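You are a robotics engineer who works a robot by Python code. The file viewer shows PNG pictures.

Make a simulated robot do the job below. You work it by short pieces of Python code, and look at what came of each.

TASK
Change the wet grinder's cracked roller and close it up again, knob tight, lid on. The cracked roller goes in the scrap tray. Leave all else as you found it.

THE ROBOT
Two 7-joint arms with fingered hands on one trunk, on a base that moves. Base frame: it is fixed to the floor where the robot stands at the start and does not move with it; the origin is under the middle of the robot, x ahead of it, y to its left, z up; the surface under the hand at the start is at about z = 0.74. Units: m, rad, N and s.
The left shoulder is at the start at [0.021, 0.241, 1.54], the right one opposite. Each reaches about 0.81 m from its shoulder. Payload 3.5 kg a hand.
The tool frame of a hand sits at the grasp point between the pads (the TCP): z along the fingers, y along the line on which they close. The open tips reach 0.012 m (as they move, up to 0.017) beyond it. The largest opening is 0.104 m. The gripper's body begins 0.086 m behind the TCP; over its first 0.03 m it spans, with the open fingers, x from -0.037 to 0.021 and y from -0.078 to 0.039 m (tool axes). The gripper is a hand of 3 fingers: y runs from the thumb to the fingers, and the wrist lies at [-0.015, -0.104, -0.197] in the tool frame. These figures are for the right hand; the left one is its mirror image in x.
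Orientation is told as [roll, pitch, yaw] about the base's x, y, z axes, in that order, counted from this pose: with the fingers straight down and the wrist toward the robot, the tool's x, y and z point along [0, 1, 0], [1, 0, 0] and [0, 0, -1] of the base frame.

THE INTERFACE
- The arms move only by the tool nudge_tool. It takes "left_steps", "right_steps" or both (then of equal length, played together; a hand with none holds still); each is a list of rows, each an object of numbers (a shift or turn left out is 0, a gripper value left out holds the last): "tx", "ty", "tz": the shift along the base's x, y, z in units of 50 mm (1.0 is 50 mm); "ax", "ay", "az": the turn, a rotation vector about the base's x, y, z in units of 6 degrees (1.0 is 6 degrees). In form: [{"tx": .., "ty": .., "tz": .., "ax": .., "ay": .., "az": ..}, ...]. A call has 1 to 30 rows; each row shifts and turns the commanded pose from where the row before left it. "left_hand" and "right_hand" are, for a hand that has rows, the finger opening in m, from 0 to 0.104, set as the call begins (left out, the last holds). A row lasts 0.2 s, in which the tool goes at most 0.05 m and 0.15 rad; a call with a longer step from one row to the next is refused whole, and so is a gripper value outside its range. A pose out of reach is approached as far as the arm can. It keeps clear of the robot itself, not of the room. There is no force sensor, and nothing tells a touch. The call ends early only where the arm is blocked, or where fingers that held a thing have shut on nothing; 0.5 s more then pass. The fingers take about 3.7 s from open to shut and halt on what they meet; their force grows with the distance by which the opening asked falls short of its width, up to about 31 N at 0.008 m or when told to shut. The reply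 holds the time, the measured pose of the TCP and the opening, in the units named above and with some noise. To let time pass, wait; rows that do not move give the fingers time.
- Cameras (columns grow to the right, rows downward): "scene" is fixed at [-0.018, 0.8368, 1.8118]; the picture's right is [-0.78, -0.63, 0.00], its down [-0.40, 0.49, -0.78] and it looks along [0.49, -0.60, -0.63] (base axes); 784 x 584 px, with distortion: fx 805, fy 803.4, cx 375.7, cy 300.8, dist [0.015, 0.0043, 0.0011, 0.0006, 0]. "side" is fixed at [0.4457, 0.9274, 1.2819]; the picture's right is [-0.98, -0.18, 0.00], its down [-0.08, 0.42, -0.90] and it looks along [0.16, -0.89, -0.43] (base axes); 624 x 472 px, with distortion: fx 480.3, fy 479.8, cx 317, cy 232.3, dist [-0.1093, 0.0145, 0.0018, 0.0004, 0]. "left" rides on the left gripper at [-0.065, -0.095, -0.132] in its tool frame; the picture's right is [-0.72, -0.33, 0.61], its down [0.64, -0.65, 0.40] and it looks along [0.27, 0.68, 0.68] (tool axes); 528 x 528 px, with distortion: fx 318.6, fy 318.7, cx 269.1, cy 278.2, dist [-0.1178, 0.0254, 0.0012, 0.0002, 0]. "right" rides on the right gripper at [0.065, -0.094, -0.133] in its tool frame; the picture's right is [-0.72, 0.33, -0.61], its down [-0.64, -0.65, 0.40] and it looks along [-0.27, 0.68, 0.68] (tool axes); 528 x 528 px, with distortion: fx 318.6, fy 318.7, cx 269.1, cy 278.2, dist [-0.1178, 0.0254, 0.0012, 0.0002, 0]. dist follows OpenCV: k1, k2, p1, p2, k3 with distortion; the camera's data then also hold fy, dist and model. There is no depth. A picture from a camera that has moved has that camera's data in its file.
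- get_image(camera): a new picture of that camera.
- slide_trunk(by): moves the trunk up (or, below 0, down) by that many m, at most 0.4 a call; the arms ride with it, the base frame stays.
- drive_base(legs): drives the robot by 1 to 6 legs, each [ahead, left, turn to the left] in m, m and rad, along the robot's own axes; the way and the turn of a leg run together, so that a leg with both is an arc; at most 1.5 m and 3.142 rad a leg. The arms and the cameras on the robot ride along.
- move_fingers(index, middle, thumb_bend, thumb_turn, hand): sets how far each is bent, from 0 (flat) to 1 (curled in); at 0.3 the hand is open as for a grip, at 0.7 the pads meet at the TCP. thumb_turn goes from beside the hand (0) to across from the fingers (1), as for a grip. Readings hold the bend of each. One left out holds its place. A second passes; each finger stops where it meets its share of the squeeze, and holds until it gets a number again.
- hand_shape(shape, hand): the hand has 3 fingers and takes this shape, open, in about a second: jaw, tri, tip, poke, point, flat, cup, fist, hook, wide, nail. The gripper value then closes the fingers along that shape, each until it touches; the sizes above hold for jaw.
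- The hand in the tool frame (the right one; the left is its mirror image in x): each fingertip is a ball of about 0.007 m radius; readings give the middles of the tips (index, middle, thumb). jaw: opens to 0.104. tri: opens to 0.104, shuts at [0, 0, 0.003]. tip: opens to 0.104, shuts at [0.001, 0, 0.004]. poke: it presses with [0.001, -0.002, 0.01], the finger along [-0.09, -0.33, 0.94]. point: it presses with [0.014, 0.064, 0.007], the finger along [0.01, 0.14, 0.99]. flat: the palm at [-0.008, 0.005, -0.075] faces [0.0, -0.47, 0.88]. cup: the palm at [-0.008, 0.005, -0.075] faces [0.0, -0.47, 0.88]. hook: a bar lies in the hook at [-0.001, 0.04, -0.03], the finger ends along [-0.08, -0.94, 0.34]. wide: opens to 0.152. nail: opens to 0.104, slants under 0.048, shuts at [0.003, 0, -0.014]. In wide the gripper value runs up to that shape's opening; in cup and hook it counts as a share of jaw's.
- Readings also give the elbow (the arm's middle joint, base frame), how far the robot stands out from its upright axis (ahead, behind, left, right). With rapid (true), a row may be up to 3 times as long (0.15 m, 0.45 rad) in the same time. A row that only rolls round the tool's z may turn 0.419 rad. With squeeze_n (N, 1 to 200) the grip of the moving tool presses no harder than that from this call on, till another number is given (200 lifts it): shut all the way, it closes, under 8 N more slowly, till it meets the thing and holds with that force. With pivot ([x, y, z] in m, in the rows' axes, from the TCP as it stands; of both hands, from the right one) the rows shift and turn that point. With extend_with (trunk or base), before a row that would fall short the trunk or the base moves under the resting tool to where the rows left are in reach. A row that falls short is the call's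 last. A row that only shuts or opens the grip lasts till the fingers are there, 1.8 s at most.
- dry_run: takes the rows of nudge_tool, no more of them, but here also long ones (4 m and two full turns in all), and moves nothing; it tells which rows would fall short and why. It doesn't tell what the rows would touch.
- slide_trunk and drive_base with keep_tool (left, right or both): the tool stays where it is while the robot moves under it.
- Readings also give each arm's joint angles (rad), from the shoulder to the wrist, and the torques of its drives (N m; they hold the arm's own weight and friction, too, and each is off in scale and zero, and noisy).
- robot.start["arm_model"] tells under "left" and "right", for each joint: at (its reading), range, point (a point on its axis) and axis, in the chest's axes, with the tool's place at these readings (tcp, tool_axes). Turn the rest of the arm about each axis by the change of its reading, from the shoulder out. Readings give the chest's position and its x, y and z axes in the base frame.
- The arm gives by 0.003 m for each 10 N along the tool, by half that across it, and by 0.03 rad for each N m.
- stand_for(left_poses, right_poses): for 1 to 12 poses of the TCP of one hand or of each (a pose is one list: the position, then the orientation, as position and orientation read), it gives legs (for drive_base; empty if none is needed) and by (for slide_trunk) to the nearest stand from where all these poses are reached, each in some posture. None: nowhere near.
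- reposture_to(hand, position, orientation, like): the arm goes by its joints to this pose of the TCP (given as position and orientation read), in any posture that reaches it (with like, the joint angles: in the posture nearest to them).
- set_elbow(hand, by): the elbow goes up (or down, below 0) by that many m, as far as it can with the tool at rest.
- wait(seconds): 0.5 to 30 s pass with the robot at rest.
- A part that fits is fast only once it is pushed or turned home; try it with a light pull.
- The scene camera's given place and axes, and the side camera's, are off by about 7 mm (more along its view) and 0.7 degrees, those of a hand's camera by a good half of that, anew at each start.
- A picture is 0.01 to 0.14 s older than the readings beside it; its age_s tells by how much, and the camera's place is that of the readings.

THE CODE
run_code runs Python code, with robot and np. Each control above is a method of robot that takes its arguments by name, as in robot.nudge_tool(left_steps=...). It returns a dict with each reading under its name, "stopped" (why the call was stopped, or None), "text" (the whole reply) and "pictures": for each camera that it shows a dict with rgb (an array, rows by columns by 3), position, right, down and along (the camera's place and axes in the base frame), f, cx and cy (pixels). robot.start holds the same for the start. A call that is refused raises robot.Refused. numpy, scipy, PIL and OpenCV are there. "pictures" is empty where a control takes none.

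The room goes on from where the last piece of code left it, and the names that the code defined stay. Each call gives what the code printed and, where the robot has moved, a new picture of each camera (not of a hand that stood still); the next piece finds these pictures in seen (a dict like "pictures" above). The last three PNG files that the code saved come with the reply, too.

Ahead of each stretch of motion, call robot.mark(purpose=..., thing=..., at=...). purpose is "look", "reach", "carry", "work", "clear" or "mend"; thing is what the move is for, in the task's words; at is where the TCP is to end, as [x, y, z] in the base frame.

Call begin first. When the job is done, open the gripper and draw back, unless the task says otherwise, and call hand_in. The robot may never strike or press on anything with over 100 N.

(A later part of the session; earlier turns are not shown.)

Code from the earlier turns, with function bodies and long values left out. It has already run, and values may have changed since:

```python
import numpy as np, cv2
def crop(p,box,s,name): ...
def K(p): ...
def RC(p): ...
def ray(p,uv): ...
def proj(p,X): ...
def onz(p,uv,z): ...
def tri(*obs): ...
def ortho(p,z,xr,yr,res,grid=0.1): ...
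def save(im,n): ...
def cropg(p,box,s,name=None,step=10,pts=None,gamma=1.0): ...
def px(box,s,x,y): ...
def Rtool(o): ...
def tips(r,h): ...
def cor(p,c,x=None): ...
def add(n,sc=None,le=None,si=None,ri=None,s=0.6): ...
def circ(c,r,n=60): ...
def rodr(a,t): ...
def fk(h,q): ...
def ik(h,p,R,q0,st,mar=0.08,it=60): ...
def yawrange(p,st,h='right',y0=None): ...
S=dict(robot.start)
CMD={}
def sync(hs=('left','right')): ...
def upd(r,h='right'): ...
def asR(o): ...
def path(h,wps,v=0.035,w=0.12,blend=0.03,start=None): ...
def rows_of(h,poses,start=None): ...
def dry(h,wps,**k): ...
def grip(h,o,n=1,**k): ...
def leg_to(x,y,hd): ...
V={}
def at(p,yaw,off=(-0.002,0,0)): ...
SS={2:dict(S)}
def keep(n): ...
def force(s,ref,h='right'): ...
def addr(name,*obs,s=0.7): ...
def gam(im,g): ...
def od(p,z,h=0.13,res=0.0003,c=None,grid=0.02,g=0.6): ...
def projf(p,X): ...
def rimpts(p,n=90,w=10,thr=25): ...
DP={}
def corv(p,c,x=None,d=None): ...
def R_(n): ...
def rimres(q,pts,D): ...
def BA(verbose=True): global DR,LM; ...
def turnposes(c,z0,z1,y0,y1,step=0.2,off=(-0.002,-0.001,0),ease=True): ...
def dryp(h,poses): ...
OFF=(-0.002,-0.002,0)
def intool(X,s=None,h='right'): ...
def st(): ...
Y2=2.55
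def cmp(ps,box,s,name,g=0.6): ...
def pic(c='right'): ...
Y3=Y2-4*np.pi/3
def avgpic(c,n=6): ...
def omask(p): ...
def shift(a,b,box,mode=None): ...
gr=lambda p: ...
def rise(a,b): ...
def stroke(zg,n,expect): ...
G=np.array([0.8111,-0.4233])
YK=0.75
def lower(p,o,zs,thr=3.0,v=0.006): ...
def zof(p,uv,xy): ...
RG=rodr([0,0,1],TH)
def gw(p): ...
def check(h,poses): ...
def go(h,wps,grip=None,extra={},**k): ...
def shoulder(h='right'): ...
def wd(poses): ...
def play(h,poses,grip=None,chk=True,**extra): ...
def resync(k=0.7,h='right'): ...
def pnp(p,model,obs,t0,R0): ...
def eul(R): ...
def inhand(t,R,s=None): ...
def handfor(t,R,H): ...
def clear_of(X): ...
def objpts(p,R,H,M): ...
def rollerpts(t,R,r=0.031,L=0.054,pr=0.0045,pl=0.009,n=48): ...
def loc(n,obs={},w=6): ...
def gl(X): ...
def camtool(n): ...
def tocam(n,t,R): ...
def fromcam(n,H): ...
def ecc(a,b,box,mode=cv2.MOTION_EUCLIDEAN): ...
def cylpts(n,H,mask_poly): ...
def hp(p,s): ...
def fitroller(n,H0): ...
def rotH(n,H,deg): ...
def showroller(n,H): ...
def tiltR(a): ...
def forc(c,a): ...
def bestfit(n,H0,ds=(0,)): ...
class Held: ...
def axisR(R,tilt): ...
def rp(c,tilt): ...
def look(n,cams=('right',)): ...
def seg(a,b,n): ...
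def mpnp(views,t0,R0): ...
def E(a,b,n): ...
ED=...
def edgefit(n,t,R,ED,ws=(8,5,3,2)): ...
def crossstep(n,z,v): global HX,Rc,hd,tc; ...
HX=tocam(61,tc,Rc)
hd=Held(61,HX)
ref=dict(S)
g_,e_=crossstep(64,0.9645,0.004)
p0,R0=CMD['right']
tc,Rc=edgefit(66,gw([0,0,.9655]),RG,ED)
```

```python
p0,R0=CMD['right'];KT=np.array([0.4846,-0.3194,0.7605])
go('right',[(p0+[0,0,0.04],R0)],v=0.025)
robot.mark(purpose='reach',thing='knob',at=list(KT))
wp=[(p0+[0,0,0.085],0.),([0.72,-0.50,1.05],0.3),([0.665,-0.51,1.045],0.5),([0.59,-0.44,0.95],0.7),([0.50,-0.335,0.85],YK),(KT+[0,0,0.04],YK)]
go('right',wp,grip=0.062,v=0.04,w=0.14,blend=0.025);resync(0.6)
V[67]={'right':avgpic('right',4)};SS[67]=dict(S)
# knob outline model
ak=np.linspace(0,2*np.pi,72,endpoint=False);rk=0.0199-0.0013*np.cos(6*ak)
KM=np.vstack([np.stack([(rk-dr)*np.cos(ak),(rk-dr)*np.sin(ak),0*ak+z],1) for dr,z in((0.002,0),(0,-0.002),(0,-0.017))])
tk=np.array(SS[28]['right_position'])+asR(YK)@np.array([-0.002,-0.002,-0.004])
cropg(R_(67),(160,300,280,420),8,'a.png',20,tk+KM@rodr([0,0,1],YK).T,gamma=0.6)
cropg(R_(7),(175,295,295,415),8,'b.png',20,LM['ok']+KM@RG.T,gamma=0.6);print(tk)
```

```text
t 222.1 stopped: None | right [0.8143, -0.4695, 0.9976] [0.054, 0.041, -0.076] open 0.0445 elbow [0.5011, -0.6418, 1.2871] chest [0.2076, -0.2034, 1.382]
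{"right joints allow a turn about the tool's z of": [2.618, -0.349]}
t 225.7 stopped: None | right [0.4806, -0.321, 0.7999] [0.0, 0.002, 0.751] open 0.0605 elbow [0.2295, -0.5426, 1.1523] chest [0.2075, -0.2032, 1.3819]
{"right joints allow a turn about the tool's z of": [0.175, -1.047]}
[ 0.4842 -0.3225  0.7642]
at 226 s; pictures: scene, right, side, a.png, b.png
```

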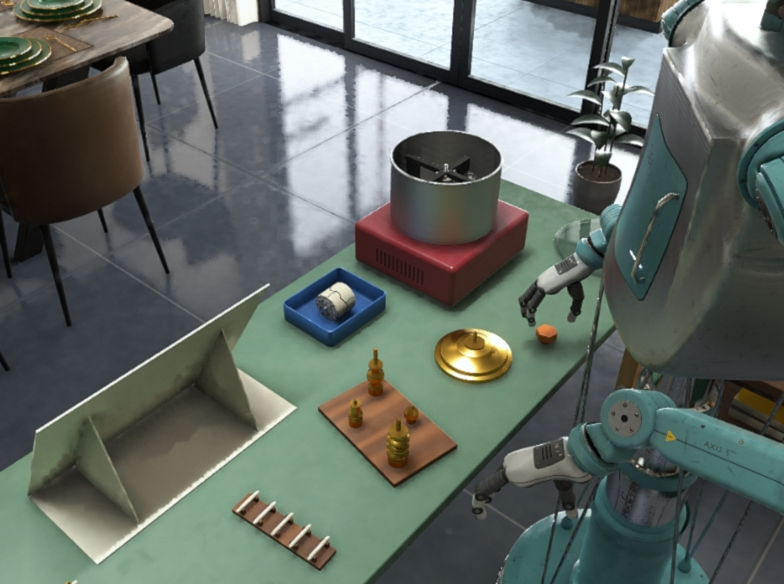

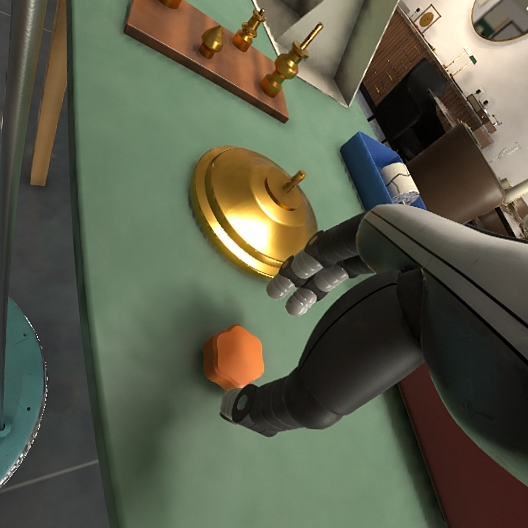

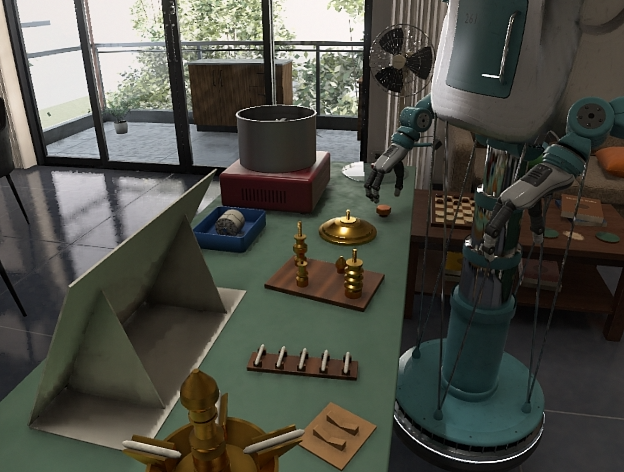

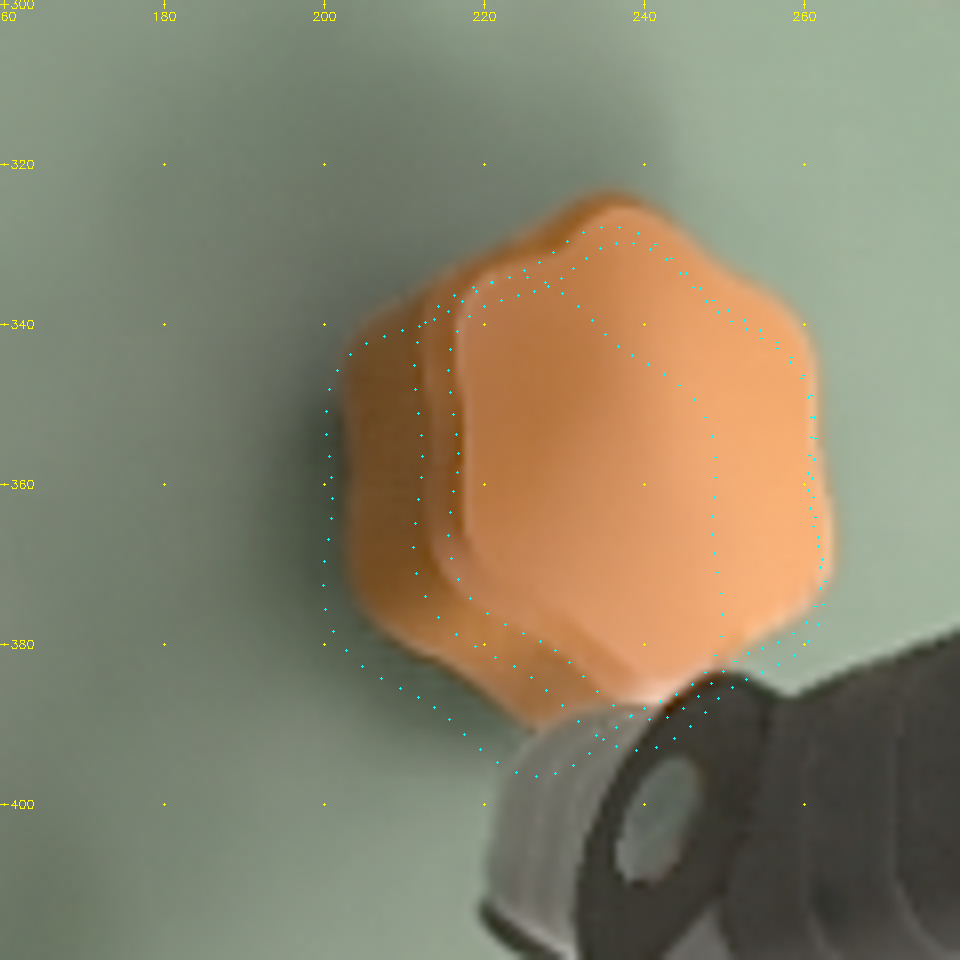

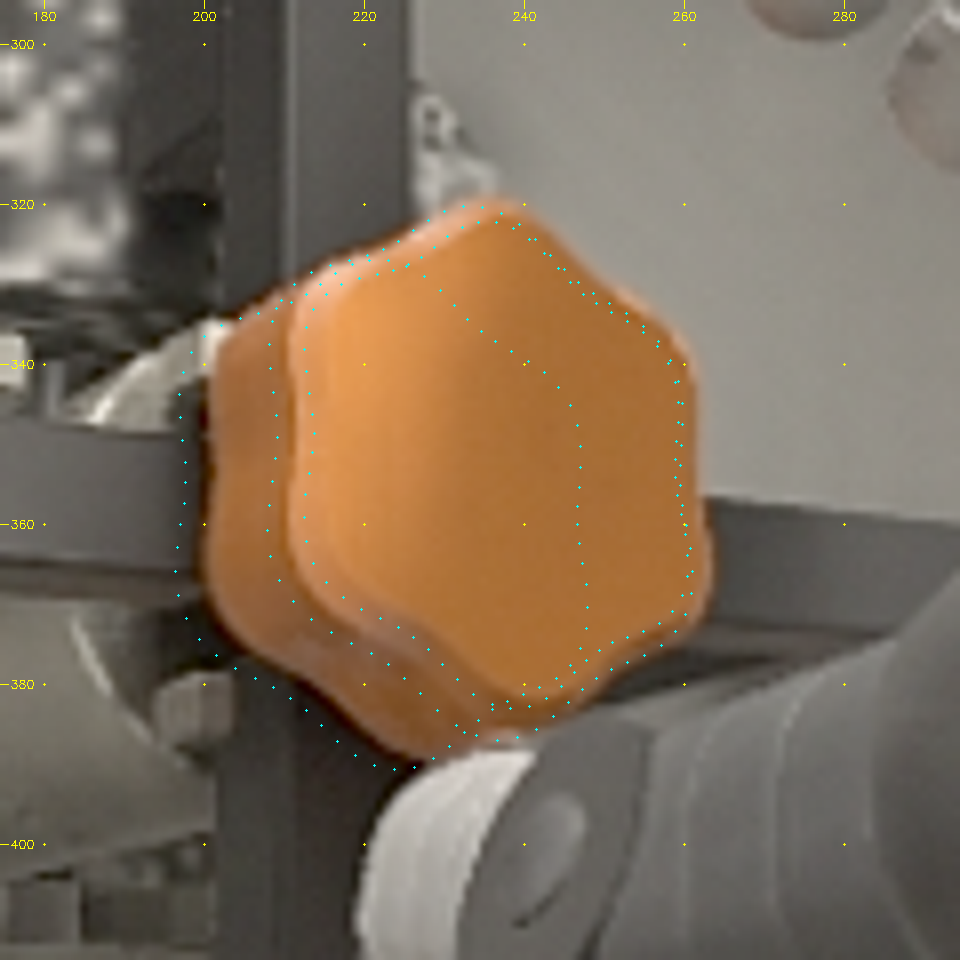

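```python
tk=onz(R_(67),px((160,300),8,632,450),0.7645);print(tk)
KT=tk-asR(YK)@np.array([-0.002,-0.0015,-0.0045])
go('right',[(KT+[0,0,0.02],YK),(KT,YK)],v=0.013,blend=0.008);print(intool(tk))
V[68]={'right':avgpic('right',4)};SS[68]=dict(S)
grip('right',0.0,squeeze_n=20);print(S['right_fingertips'])
V[69]={'right':avgpic('right',4)};SS[69]=dict(S)
robot.mark(purpose='carry',thing='knob',at=[*G,0.99])
wp=[(KT+[0,0,0.10],YK),([0.62,-0.39,1.045],1.4),([0.76,-0.41,1.055],2.1),(at([*G,1.04],Y2,OFF),Y2),(at([*G,1.012],Y2,OFF),Y2)]
dryp('right',wp+[(at([*G,0.98],Y2,OFF),Y2)]+turnposes(G,.986,.986,Y2,Y3,0.25,ease=False))
cmp([V[68]['right'],V[69]['right']],(215,285,315,410),6,'a.png')
```

```text
[ 0.4838 -0.3206  0.7645]
t 227.1 stopped: None | right [0.4832, -0.3192, 0.7623] [0.0, 0.002, 0.751] open 0.0605 elbow [0.2473, -0.5346, 1.1365] chest [0.2076, -0.2034, 1.3819]
{"right joints allow a turn about the tool's z of": [0.175, -0.873]}
[-0.0014 -0.0005 -0.0022]
t 229.1 stopped: None | right [0.4833, -0.3191, 0.7625] [0.0, 0.002, 0.751] open 0.0308 elbow [0.2473, -0.5346, 1.1365] chest [0.2076, -0.2033, 1.3819]
[[0.0056, 0.0206, 0.0041], [-0.0114, 0.0214, 0.0035], [0.0, -0.0258, 0.0027]]
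23 right hand would fall short: row 16, 17, 18, 19, 20, 21, 22, 23 (row 16: joint 5, 7 at its end (1 is at the shoulder); short by 0.001 m and 0.052 rad; another posture of the arm reaches the last pose; with extend_with the robot looks for a place from which the rows are in reach)
at 229 s; pictures: scene, right, side, a.png
```

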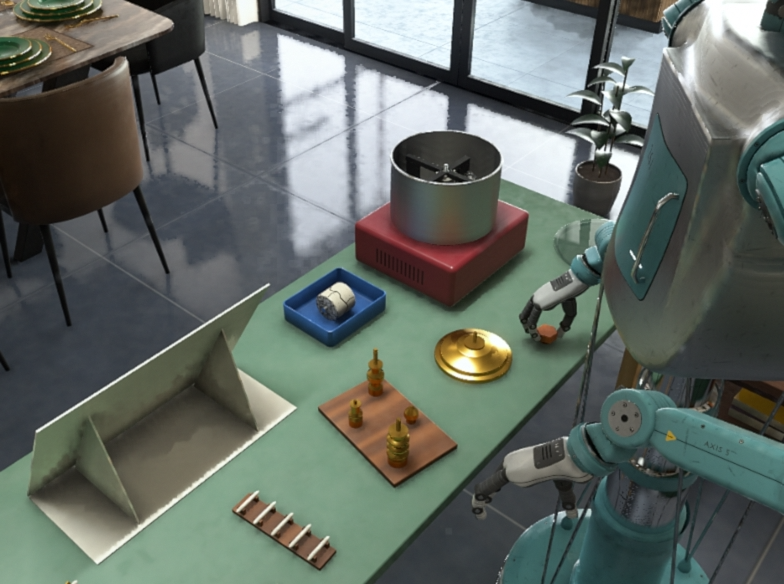

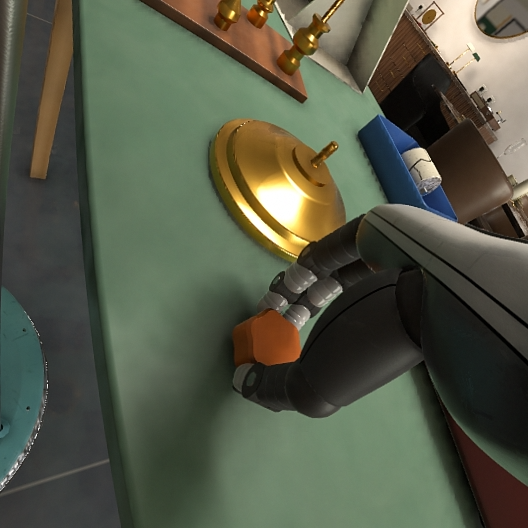

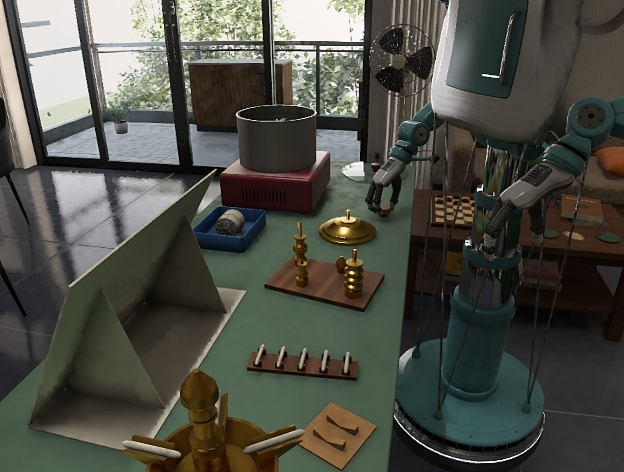

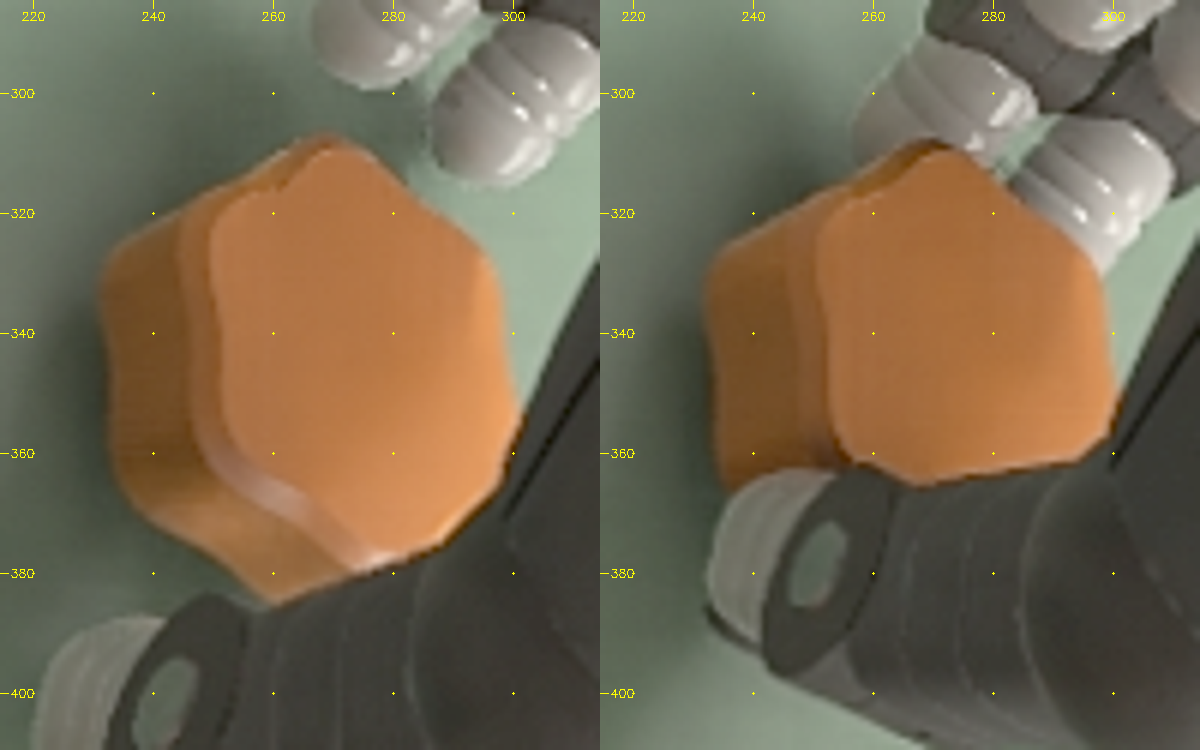

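```python
print(S['right_joint angles'],SS[66]['right_joint angles'],SS[28]['right_joint angles'],SS[58]['right_joint angles'],SS[59]['right_joint angles'])
tail=[(at([*G,0.98],Y2,OFF),Y2)]+turnposes(G,.986,.986,Y2,Y3,0.25,ease=False)
for wp in([(KT+[0,0,0.08],YK),([0.59,-0.44,0.95],0.7),([0.665,-0.51,1.045],0.9),([0.76,-0.45,1.05],1.6),(at([*G,1.04],Y2,OFF),Y2)],
 [(KT+[0,0,0.08],YK),([0.60,-0.33,0.95],0.7),([0.70,-0.30,1.045],0.7),([0.79,-0.40,1.05],1.2),(at([*G,1.04],Y2,OFF),Y2)],
 [(KT+[0,0,0.05],YK),([0.60,-0.38,0.83],0.2),([0.64,-0.33,0.95],0.0),([0.70,-0.32,1.045],0.2),([0.80,-0.41,1.05],0.8),(at([*G,1.04],Y2,OFF),Y2)]):
    dryp('right',wp+tail)
```

```text
[-0.681, 0.185, -0.049, 1.702, 0.257, -0.342, -0.176] [-0.344, 1.15, 0.016, 1.67, 0.611, -0.829, 1.047] [-0.677, 0.213, -0.108, 1.705, 0.105, -0.332, 0.009] [-0.881, 0.613, 0.785, 2.086, 1.548, -1.196, -1.37] [-0.656, 1.14, 0.616, 1.963, 0.759, -1.07, 0.867]
23 right hand would fall short: row 6 (row 6: the arm is stretched; short by 0.01 m and 0.0 rad; another posture of the arm reaches the last pose; with extend_with the robot looks for a place from which the rows are in reach)

23 right hand would fall short: row 6 (row 6: the arm is stretched; short by 0.011 m and 0.0 rad; another posture of the arm reaches the last pose; with extend_with the robot looks for a place from which the rows are in reach)

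24 right hand would fall short: row 7 (row 7: the arm is stretched; short by 0.016 m and 0.0 rad; another posture of the arm reaches the last pose; with extend_with the robot looks for a place from which the rows are in reach)
at 229 s; pictures: scene, side
```

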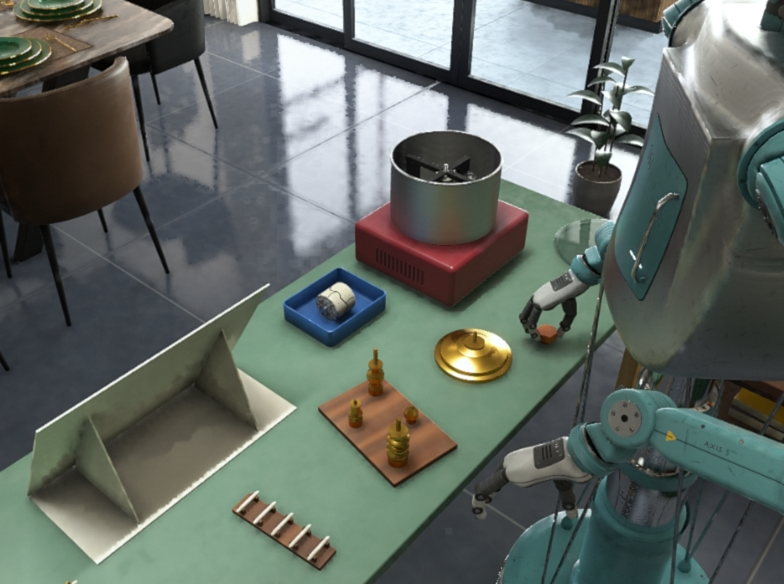

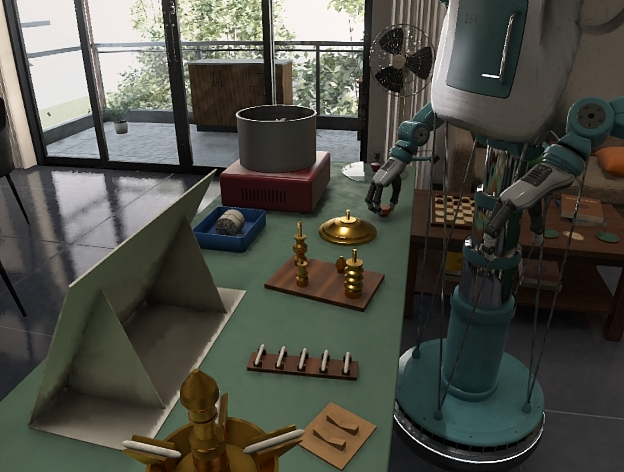

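```python
YA=2.30;YB=YA-4*np.pi/3
wp=[(KT+[0,0,0.08],YK),([0.59,-0.44,0.95],0.7),([0.665,-0.51,1.052],0.9),([0.76,-0.45,1.055],1.6),(at([*G,1.04],YA,OFF),YA),(at([*G,1.022],YA,OFF),YA)]
check('right',[(np.array(p,float),asR(o)) for p,o in wp+[(at([*G,0.975],YA,OFF),YA)]+turnposes(G,.98,.98,YA,YB,0.25,ease=False)])
go('right',wp,v=0.04,w=0.14,blend=0.02);st()
look(70,('right','scene'))
cropg(R_(70),(170,290,320,420),7,'a.png',20,np.vstack([LM['stud']]),gamma=0.5)
cmp([V[69]['right'],V[70]['right'],V[26]['right']],(215,285,315,410),5,'b.png')
```

```text
t 233.9 stopped: None | right [0.8087, -0.4242, 1.022] [-0.003, -0.002, 2.302] open 0.0301 elbow [0.6109, -0.5071, 1.2629] chest [0.2076, -0.2036, 1.3818]
{"right joints allow a turn about the tool's z of": [1.396, -0.873]}
cmd [ 0.8083 -0.4231  1.022 ] G in tool [-0.0023 -0.001   0.0336] tips [[0.0056, 0.0206, 0.0041], [-0.0114, 0.0214, 0.0035], [0.0, -0.0258, 0.0027]] 
q [0.794, 0.941, -0.475, 0.702, 1.538, -1.829, -2.124] tq [8.62, 12.17, 3.56, 2.71, 0.39, -0.23, 0.05]
view 70 [ 0.001   0.0001  0.0003 -0.0002 -0.0001  0.0004] rim 18 0.24 []
at 234 s; pictures: scene, right, side, a.png, b.png
```

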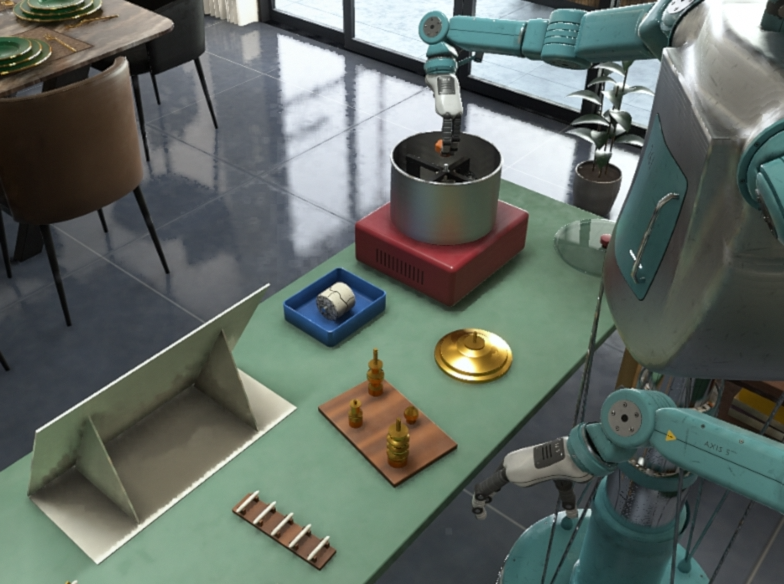

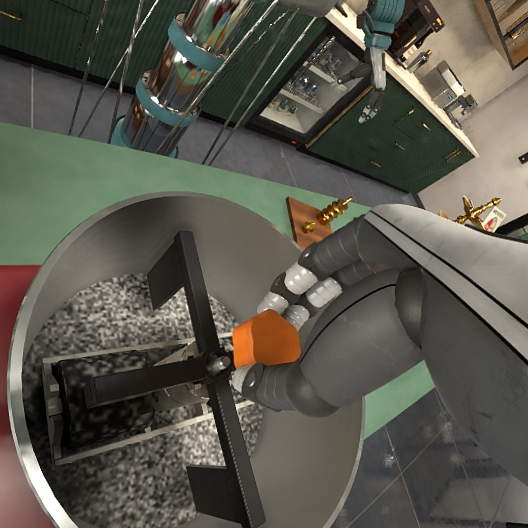

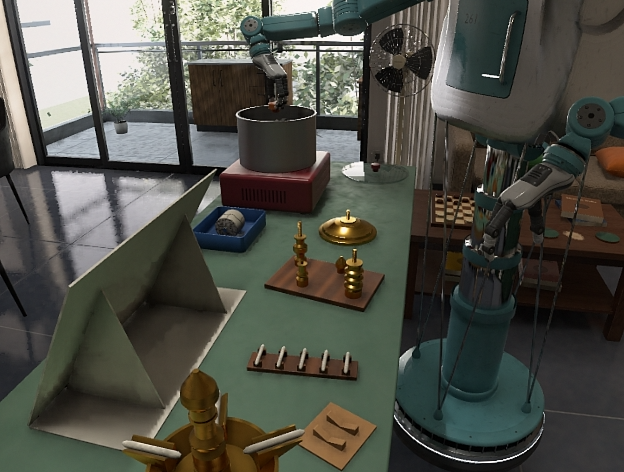

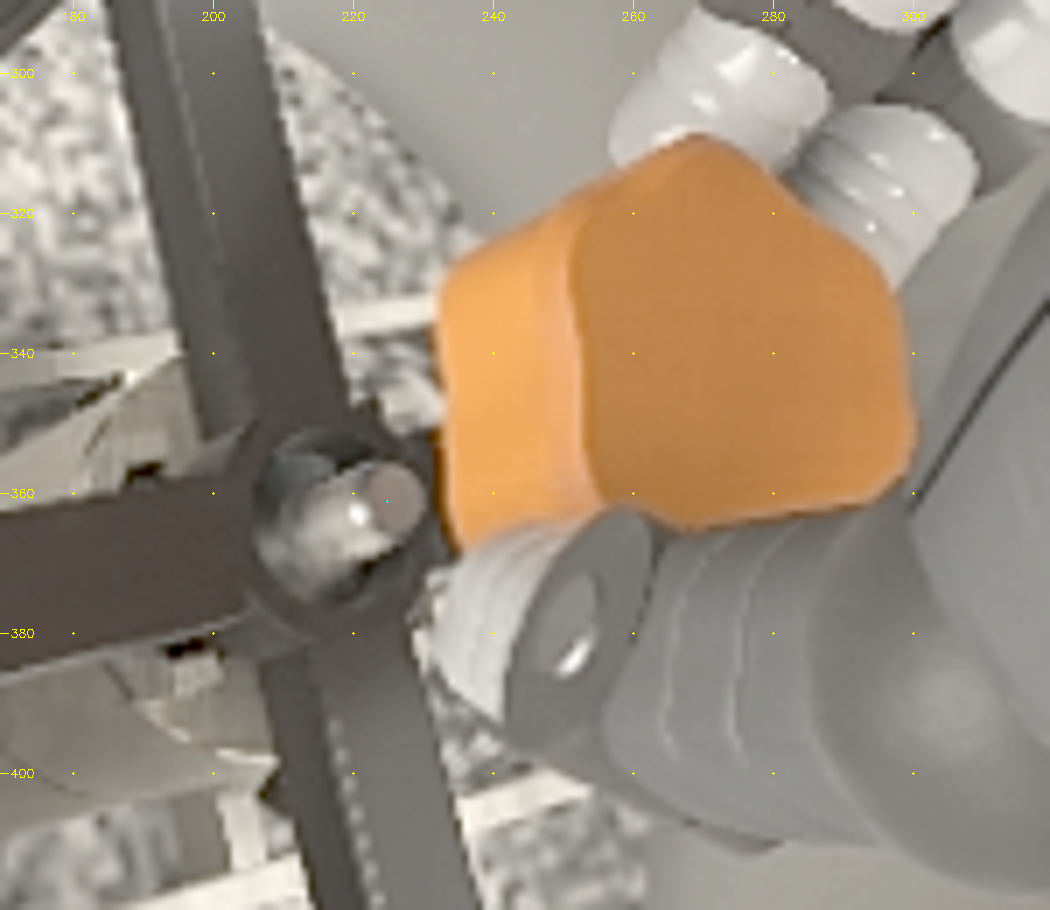

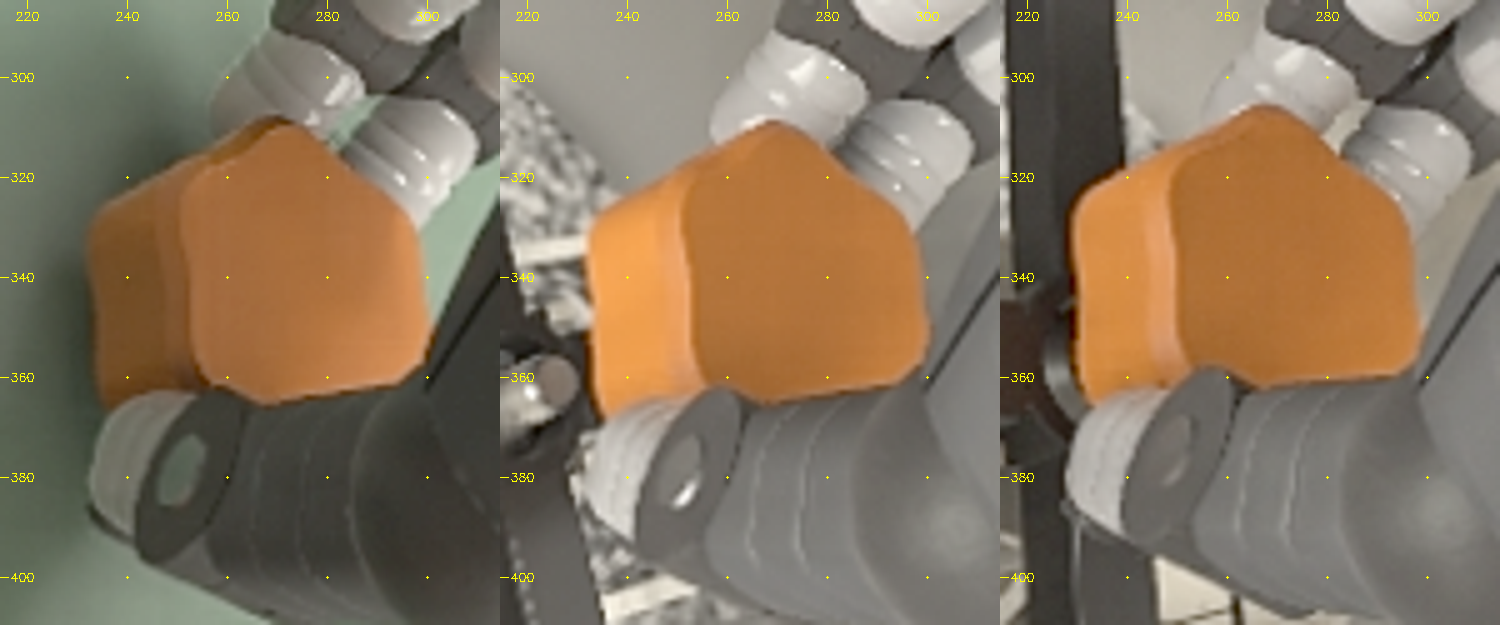

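```python
us=[]
for n,tr in((8,0),(9,.33),(11,.745),(12,1.085),(15,1.41),(16,1.75),(18,2.08),(19,2.42),(21,2.745)):
    if id(V[n]['right']) not in DP: loc(n)
    sh=shift(omask(V[n]['right']),omask(V[70]['right']),(220,295,310,355))[0];u=projf(R_(n),[*G,0.9882+.00125*tr])[0]+sh;us.append(u)
print(np.array(us));uk=np.mean(us,0)
k69=onz(R_(69),uk+shift(omask(V[70]['right']),omask(V[69]['right']),(220,295,310,355))[0],0.7648);print('in tool',intool(k69,SS[69]))
HK=tocam(69,k69,rodr([0,0,1],YK))
loc(70,{'stud':px((170,290),7,389,497)})
tk,Rk=fromcam(70,HK);print(gl(tk),eul(Rk),'stud seen',gl(onz(R_(70),px((170,290),7,389,497),0.977)),gl(LM['stud']))
print(tri((R_(70),px((170,290),7,389,497)),(R_(63),px((150,240),7,377,392)),(R_(31),px((150,240),6,447,241)),(R_(56),px((50,260),5,816,497)),(R_(27),px((150,290),7,417,535))))
```

```text
view 8 [ 0.0004 -0.0015 -0.0001 -0.0004 -0.0001 -0.001 ] rim 29 0.14 []
view 15 [-0.0024 -0.0005  0.001   0.0002 -0.0007 -0.0001] rim 36 0.17 []
view 16 [-0.0009  0.0005 -0.0009  0.     -0.0005 -0.0005] rim 37 0.17 []
view 18 [ 0.0008 -0.002   0.0007  0.0005 -0.     -0.0007] rim 30 0.18 []
view 19 [-0.0005  0.0001  0.0003 -0.0006  0.0002  0.    ] rim 35 0.13 []
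view 21 [-0.0018 -0.0011  0.0011  0.0005 -0.0004  0.0003] rim 32 0.16 []
[[273.3706 345.3596]
 [274.0917 345.6282]
 [273.9144 345.2088]
 [273.528  344.8249]
 [273.8003 344.3352]
 [273.5294 344.8357]
 [273.5665 344.8766]
 [273.5199 344.8466]
 [273.729  344.803 ]]
in tool [-0.0021 -0.0027 -0.0023]
view 70 [ 0.0009 -0.0007  0.0006 -0.0003 -0.      0.0004] rim 17 0.51 [-0.2  0.6]
[0.0019 0.0007 1.0259] [ -0.2  -0.2 131.8] stud seen [-0.0004 -0.0003  0.977 ] [-0.     -0.0008  0.9773]
(array([ 0.811 , -0.4232,  0.9766]), [array([0.3, 0.5]), array([-0.5,  0.6]), array([-0. ,  0.8]), array([0.5, 0.2]), array([0.7, 0.2])])
at 234 s; pictures: none, as the robot has not moved
```

```python
hd=Held(70,HK);RK=rodr([0,0,1],YA)
def knobstep(n,z,v):
    global hd
    go('right',[hd.pose(gw([0,0,z]),RK)],v=v)
    look(n);t,R=fromcam(n,HK);F=force(S,ref);print('>>',gl(t),eul(R),F,'in hand',shift(omask(V[70]['right']),omask(V[n]['right']),(220,295,310,355)))
    return gl(t),F
ref=dict(S)
g_,F=knobstep(71,1.005,0.008);ref=dict(S)
if np.hypot(*g_[:2])>0.0008: hd=Held(71,HK)
g_,F=knobstep(72,0.9965,0.004)
if F[2]<4: g_,F=knobstep(73,0.9915,0.003)
```

```text
t 235.0 stopped: None | right [0.8072, -0.4241, 0.9998] [0.004, 0.0, 2.3] open 0.0301 elbow [0.6158, -0.4973, 1.2573] chest [0.2077, -0.2033, 1.3818]
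{"right joints allow a turn about the tool's z of": [1.396, -0.349]}
view 71 [-0.0001  0.003   0.001  -0.0006 -0.0001  0.    ] rim 9 0.22 []
>> [-0.0001  0.0012  1.0043] [  0.4  -0.3 131.8] [-0.2  0.  -0.5] in hand (array([ 0.09, -0.04], dtype=float32), 1.0)
t 235.9 stopped: None | right [0.8079, -0.4249, 0.9937] [-0.002, 0.009, 2.302] open 0.0285 elbow [0.6137, -0.4968, 1.2537] chest [0.2079, -0.2032, 1.3818]
{"right joints allow a turn about the tool's z of": [1.396, -0.349]}
view 72 [-0.0004  0.0024  0.0011 -0.0007  0.0001 -0.0005] rim 10 0.18 []
>> [ 0.0001 -0.0022  0.9987] [ -0.    0.3 131.8] [ 0.2  0.3 -0.3] in hand (array([-0.86, -0.46], dtype=float32), 1.0)
t 236.8 stopped: None | right [0.8091, -0.4249, 0.9915] [-0.005, 0.008, 2.3] open 0.0285 elbow [0.6181, -0.491, 1.2518] chest [0.2071, -0.2041, 1.3812]
{"right joints allow a turn about the tool's z of": [1.396, -0.349]}
view 73 [ 0.0002 -0.0038 -0.0004  0.0003 -0.0012  0.0003] rim 12 0.63 []
>> [ 0.0009 -0.0023  0.9947] [ -0.5   0.4 131.7] [ 0.8 -1.3  7.4] in hand (array([-0.38, -0.57], dtype=float32), 1.0)
at 237 s; pictures: scene, right, side
```

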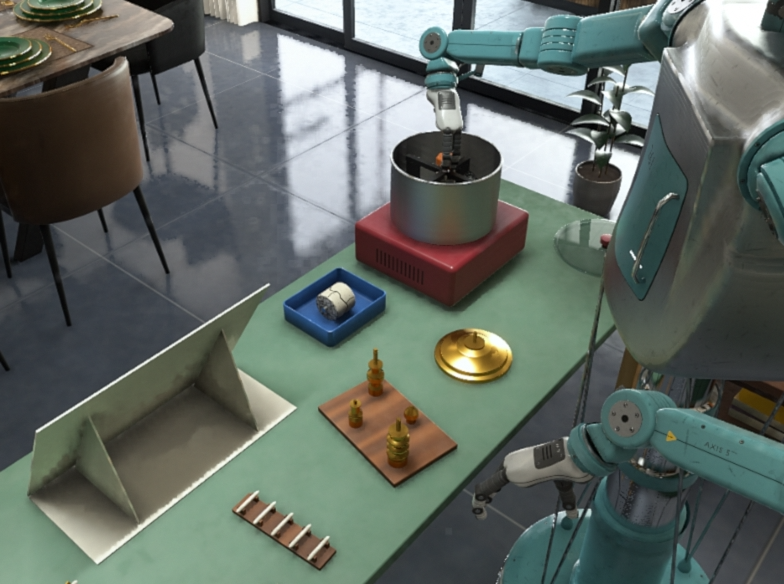

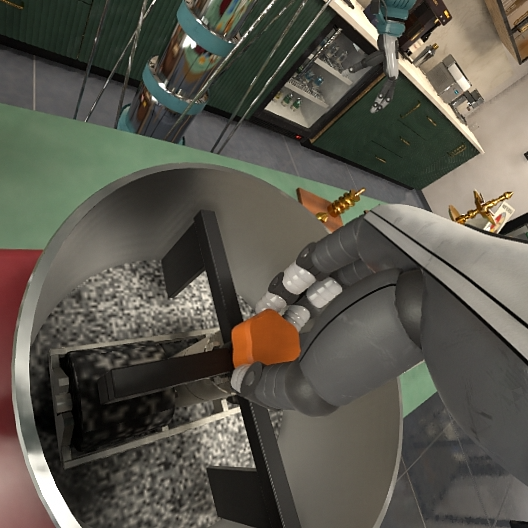

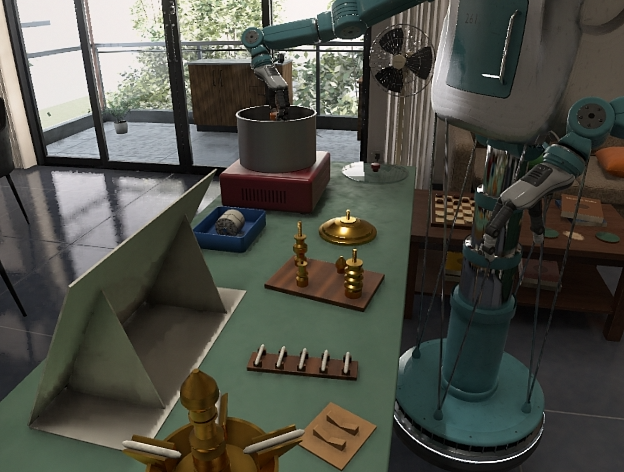

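```python
print(CMD['right'][0],eul(CMD['right'][1]@asR(0.).T),S['right_position'])
OFF=(-0.002,-0.0024,0)
robot.mark(purpose='work',thing='knob',at=[*G,0.986])
zc=CMD['right'][0][2]
play('right',turnposes(G,zc+.0003,zc+.0003,YA,0.5,0.14,OFF));st()
def kn(n):
    V[n]={c:avgpic(c,4) for c in('right','scene')};SS[n]=dict(S);loc(n)
    u=uk+shift(omask(V[70]['right']),omask(V[n]['right']),(220,295,310,355))[0];k=zof(R_(n),u,G);print('knob top',gl(k))
kn(74);print(force(S,SS[19]),shift(gr(V[12]['scene']),gr(V[74]['scene']),(439,148,454,169)))
cmp([V[12]['scene'],V[25]['scene'],V[74]['scene']],(430,144,462,178),14,'a.png')
cmp([V[25]['right'],V[74]['right']],(195,285,315,410),6,'b.png')
```

```text
[ 0.8064 -0.425   0.9882] [ -0.3   0.5 131.8] [0.8091, -0.4249, 0.9915]
t 240.1 stopped: None | right [0.8109, -0.4204, 0.9916] [-0.001, 0.0, 0.501] open 0.0299 elbow [0.5145, -0.6312, 1.2801] chest [0.2046, -0.2039, 1.3816]
{"right joints allow a turn about the tool's z of": [1.92, -0.175]}
cmd [ 0.8122 -0.4204  0.9885] G in tool [-0.0026 -0.0012  0.0032] tips [[0.0081, 0.0191, 0.0041], [-0.0109, 0.021, 0.0029], [0.0, -0.026, 0.0024]] 
q [-0.346, 1.251, 0.023, 1.698, 0.998, -0.639, 0.344] tq [4.22, 15.0, 6.09, -0.15, -0.53, 0.44, -0.1]
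view 74 [ 0.0006 -0.0011 -0.0003  0.0005 -0.0002 -0.0001] rim 37 0.14 []
knob top [0.0001 0.0005 0.9926]
[-9.5  3.7 16.6] (array([ 0.27, -1.42], dtype=float32), 0.97)
at 240 s; pictures: scene, right, side, a.png, b.png
```

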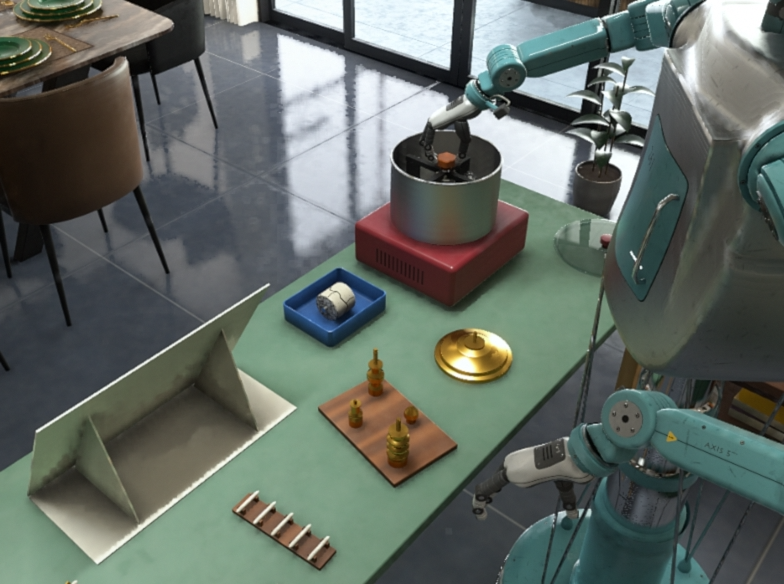

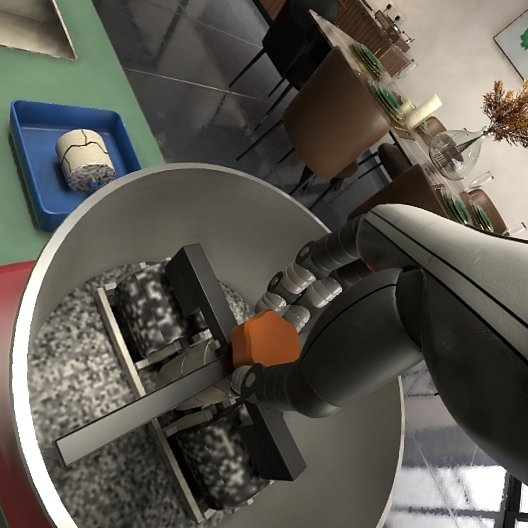

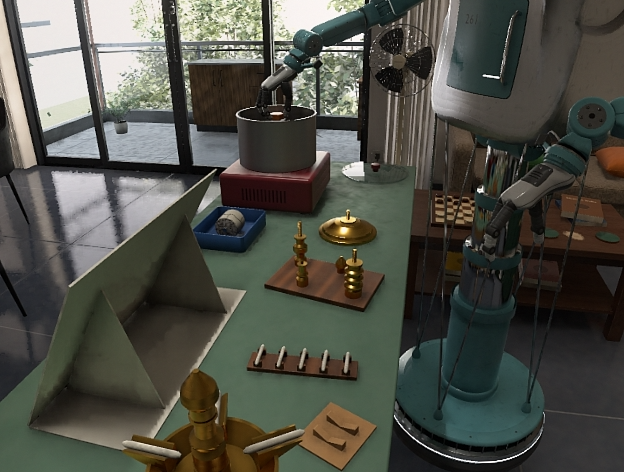

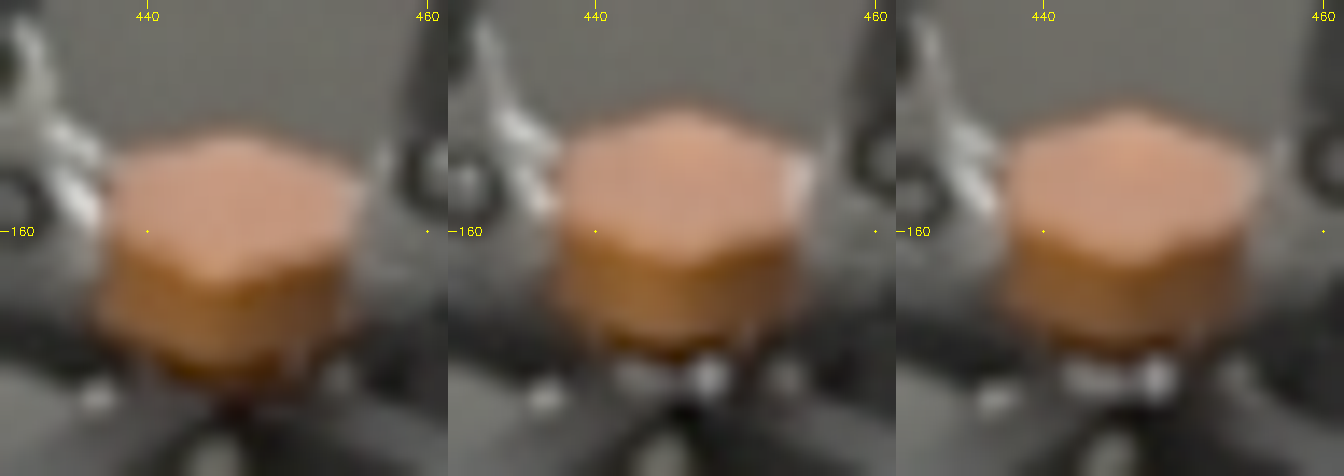

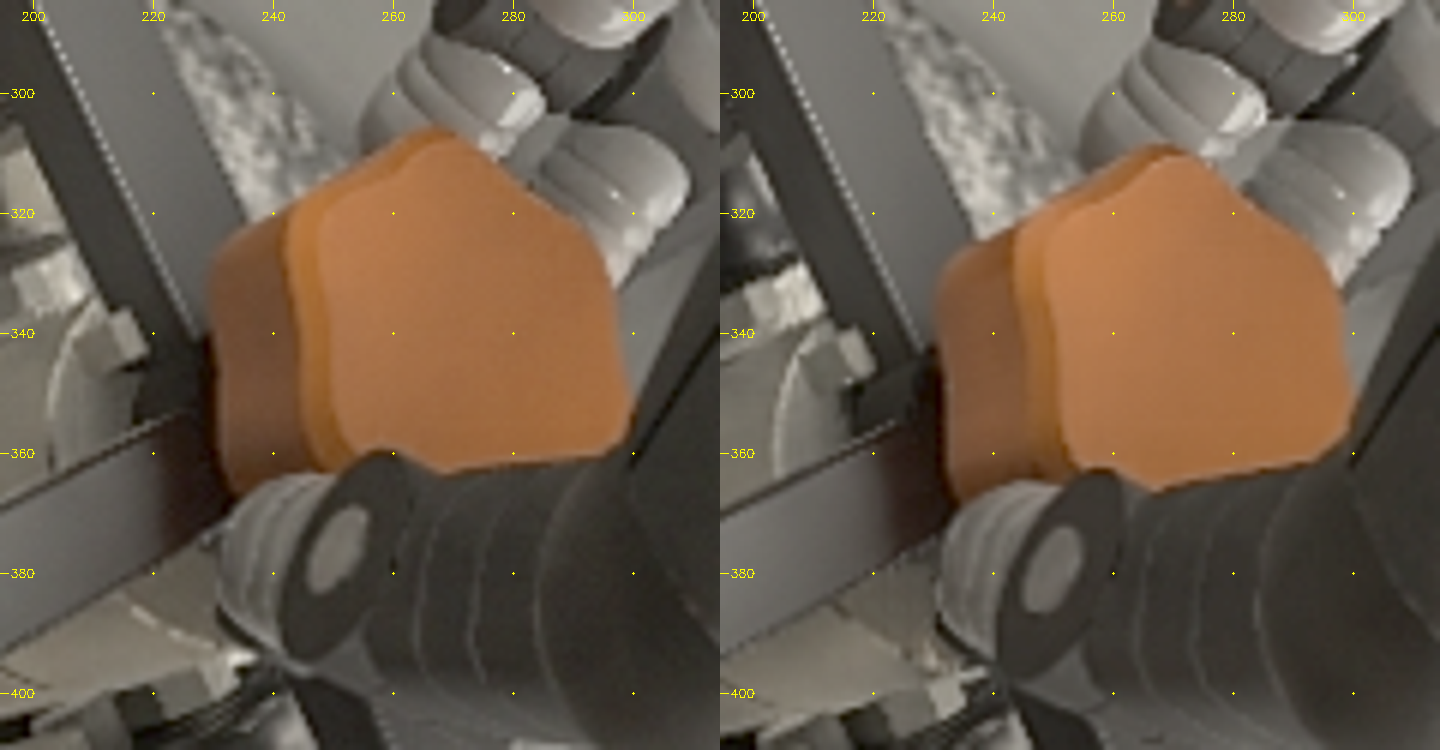

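```python
ps=turnposes(G,.989,.989,0.5,YB,0.17,OFF)
dryp('right',ps)
dryp('right',ps+turnposes(G,.989,.989,YB,YA,0.4,OFF))
```

```text
16 every row is in reach

28 every row is in reach
at 240 s; pictures: scene, side
```

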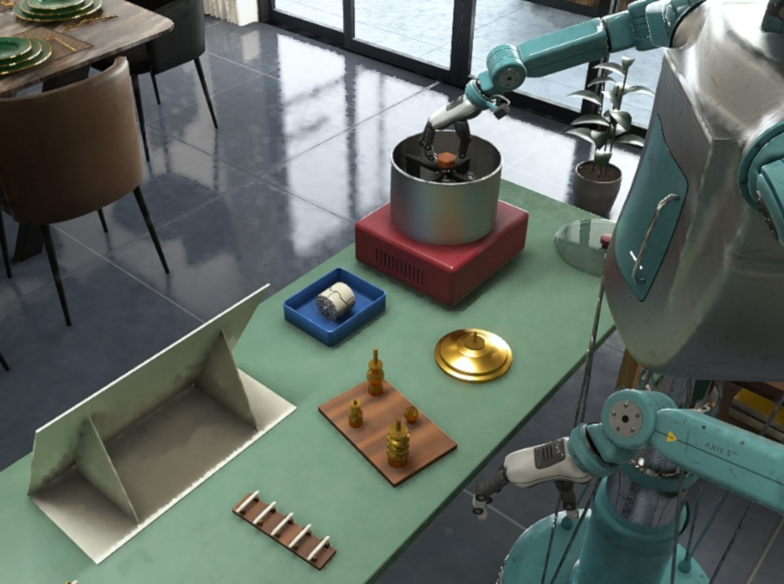

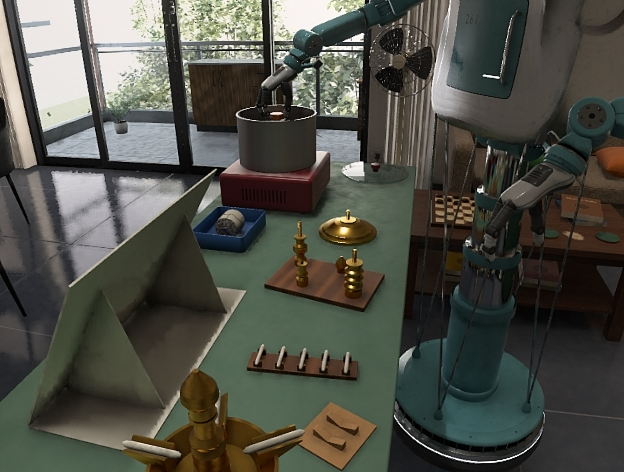

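```python
play('right',turnposes(G,.9885,.989,0.5,YB,0.15,OFF));st();ref=dict(S)
z0=S['right_position'][2]
go('right',[(at([*G,0.9945],YB,OFF),YB)],v=0.004);print(force(S,ref),S['right_position'][2]-z0)
kn(75)
```

```text
t 243.9 stopped: None | right [0.8152, -0.4257, 0.9907] [0.003, -0.003, -1.886] open 0.0287 elbow [0.5562, -0.3582, 1.1541] chest [0.207, -0.2045, 1.382]
{"right joints allow a turn about the tool's z of": [0.873, -4.189]}
cmd [ 0.8122 -0.4262  0.989 ] G in tool [-0.0046 -0.001   0.0023] tips [[0.0066, 0.0201, 0.0032], [-0.0114, 0.0212, 0.0045], [0.0001, -0.0254, 0.0027]] 
q [0.62, 0.239, 0.401, 1.155, -0.684, -2.005, 1.798] tq [8.33, 6.08, 0.13, 2.95, -0.33, -0.44, -0.01]
t 244.7 stopped: None | right [0.8151, -0.4274, 0.9907] [-0.001, -0.002, -1.886] open 0.0282 elbow [0.5548, -0.3512, 1.1529] chest [0.2088, -0.2039, 1.38]
{"right joints allow a turn about the tool's z of": [0.873, -4.189]}
[ 0.4 -0.7 -9.7] 0.0
view 75 [-0.0008 -0.0008  0.0012  0.0009 -0.0003  0.    ] rim 36 0.17 []
knob top [-0.0003  0.0003  0.9924]
at 245 s; pictures: scene, right, side
```

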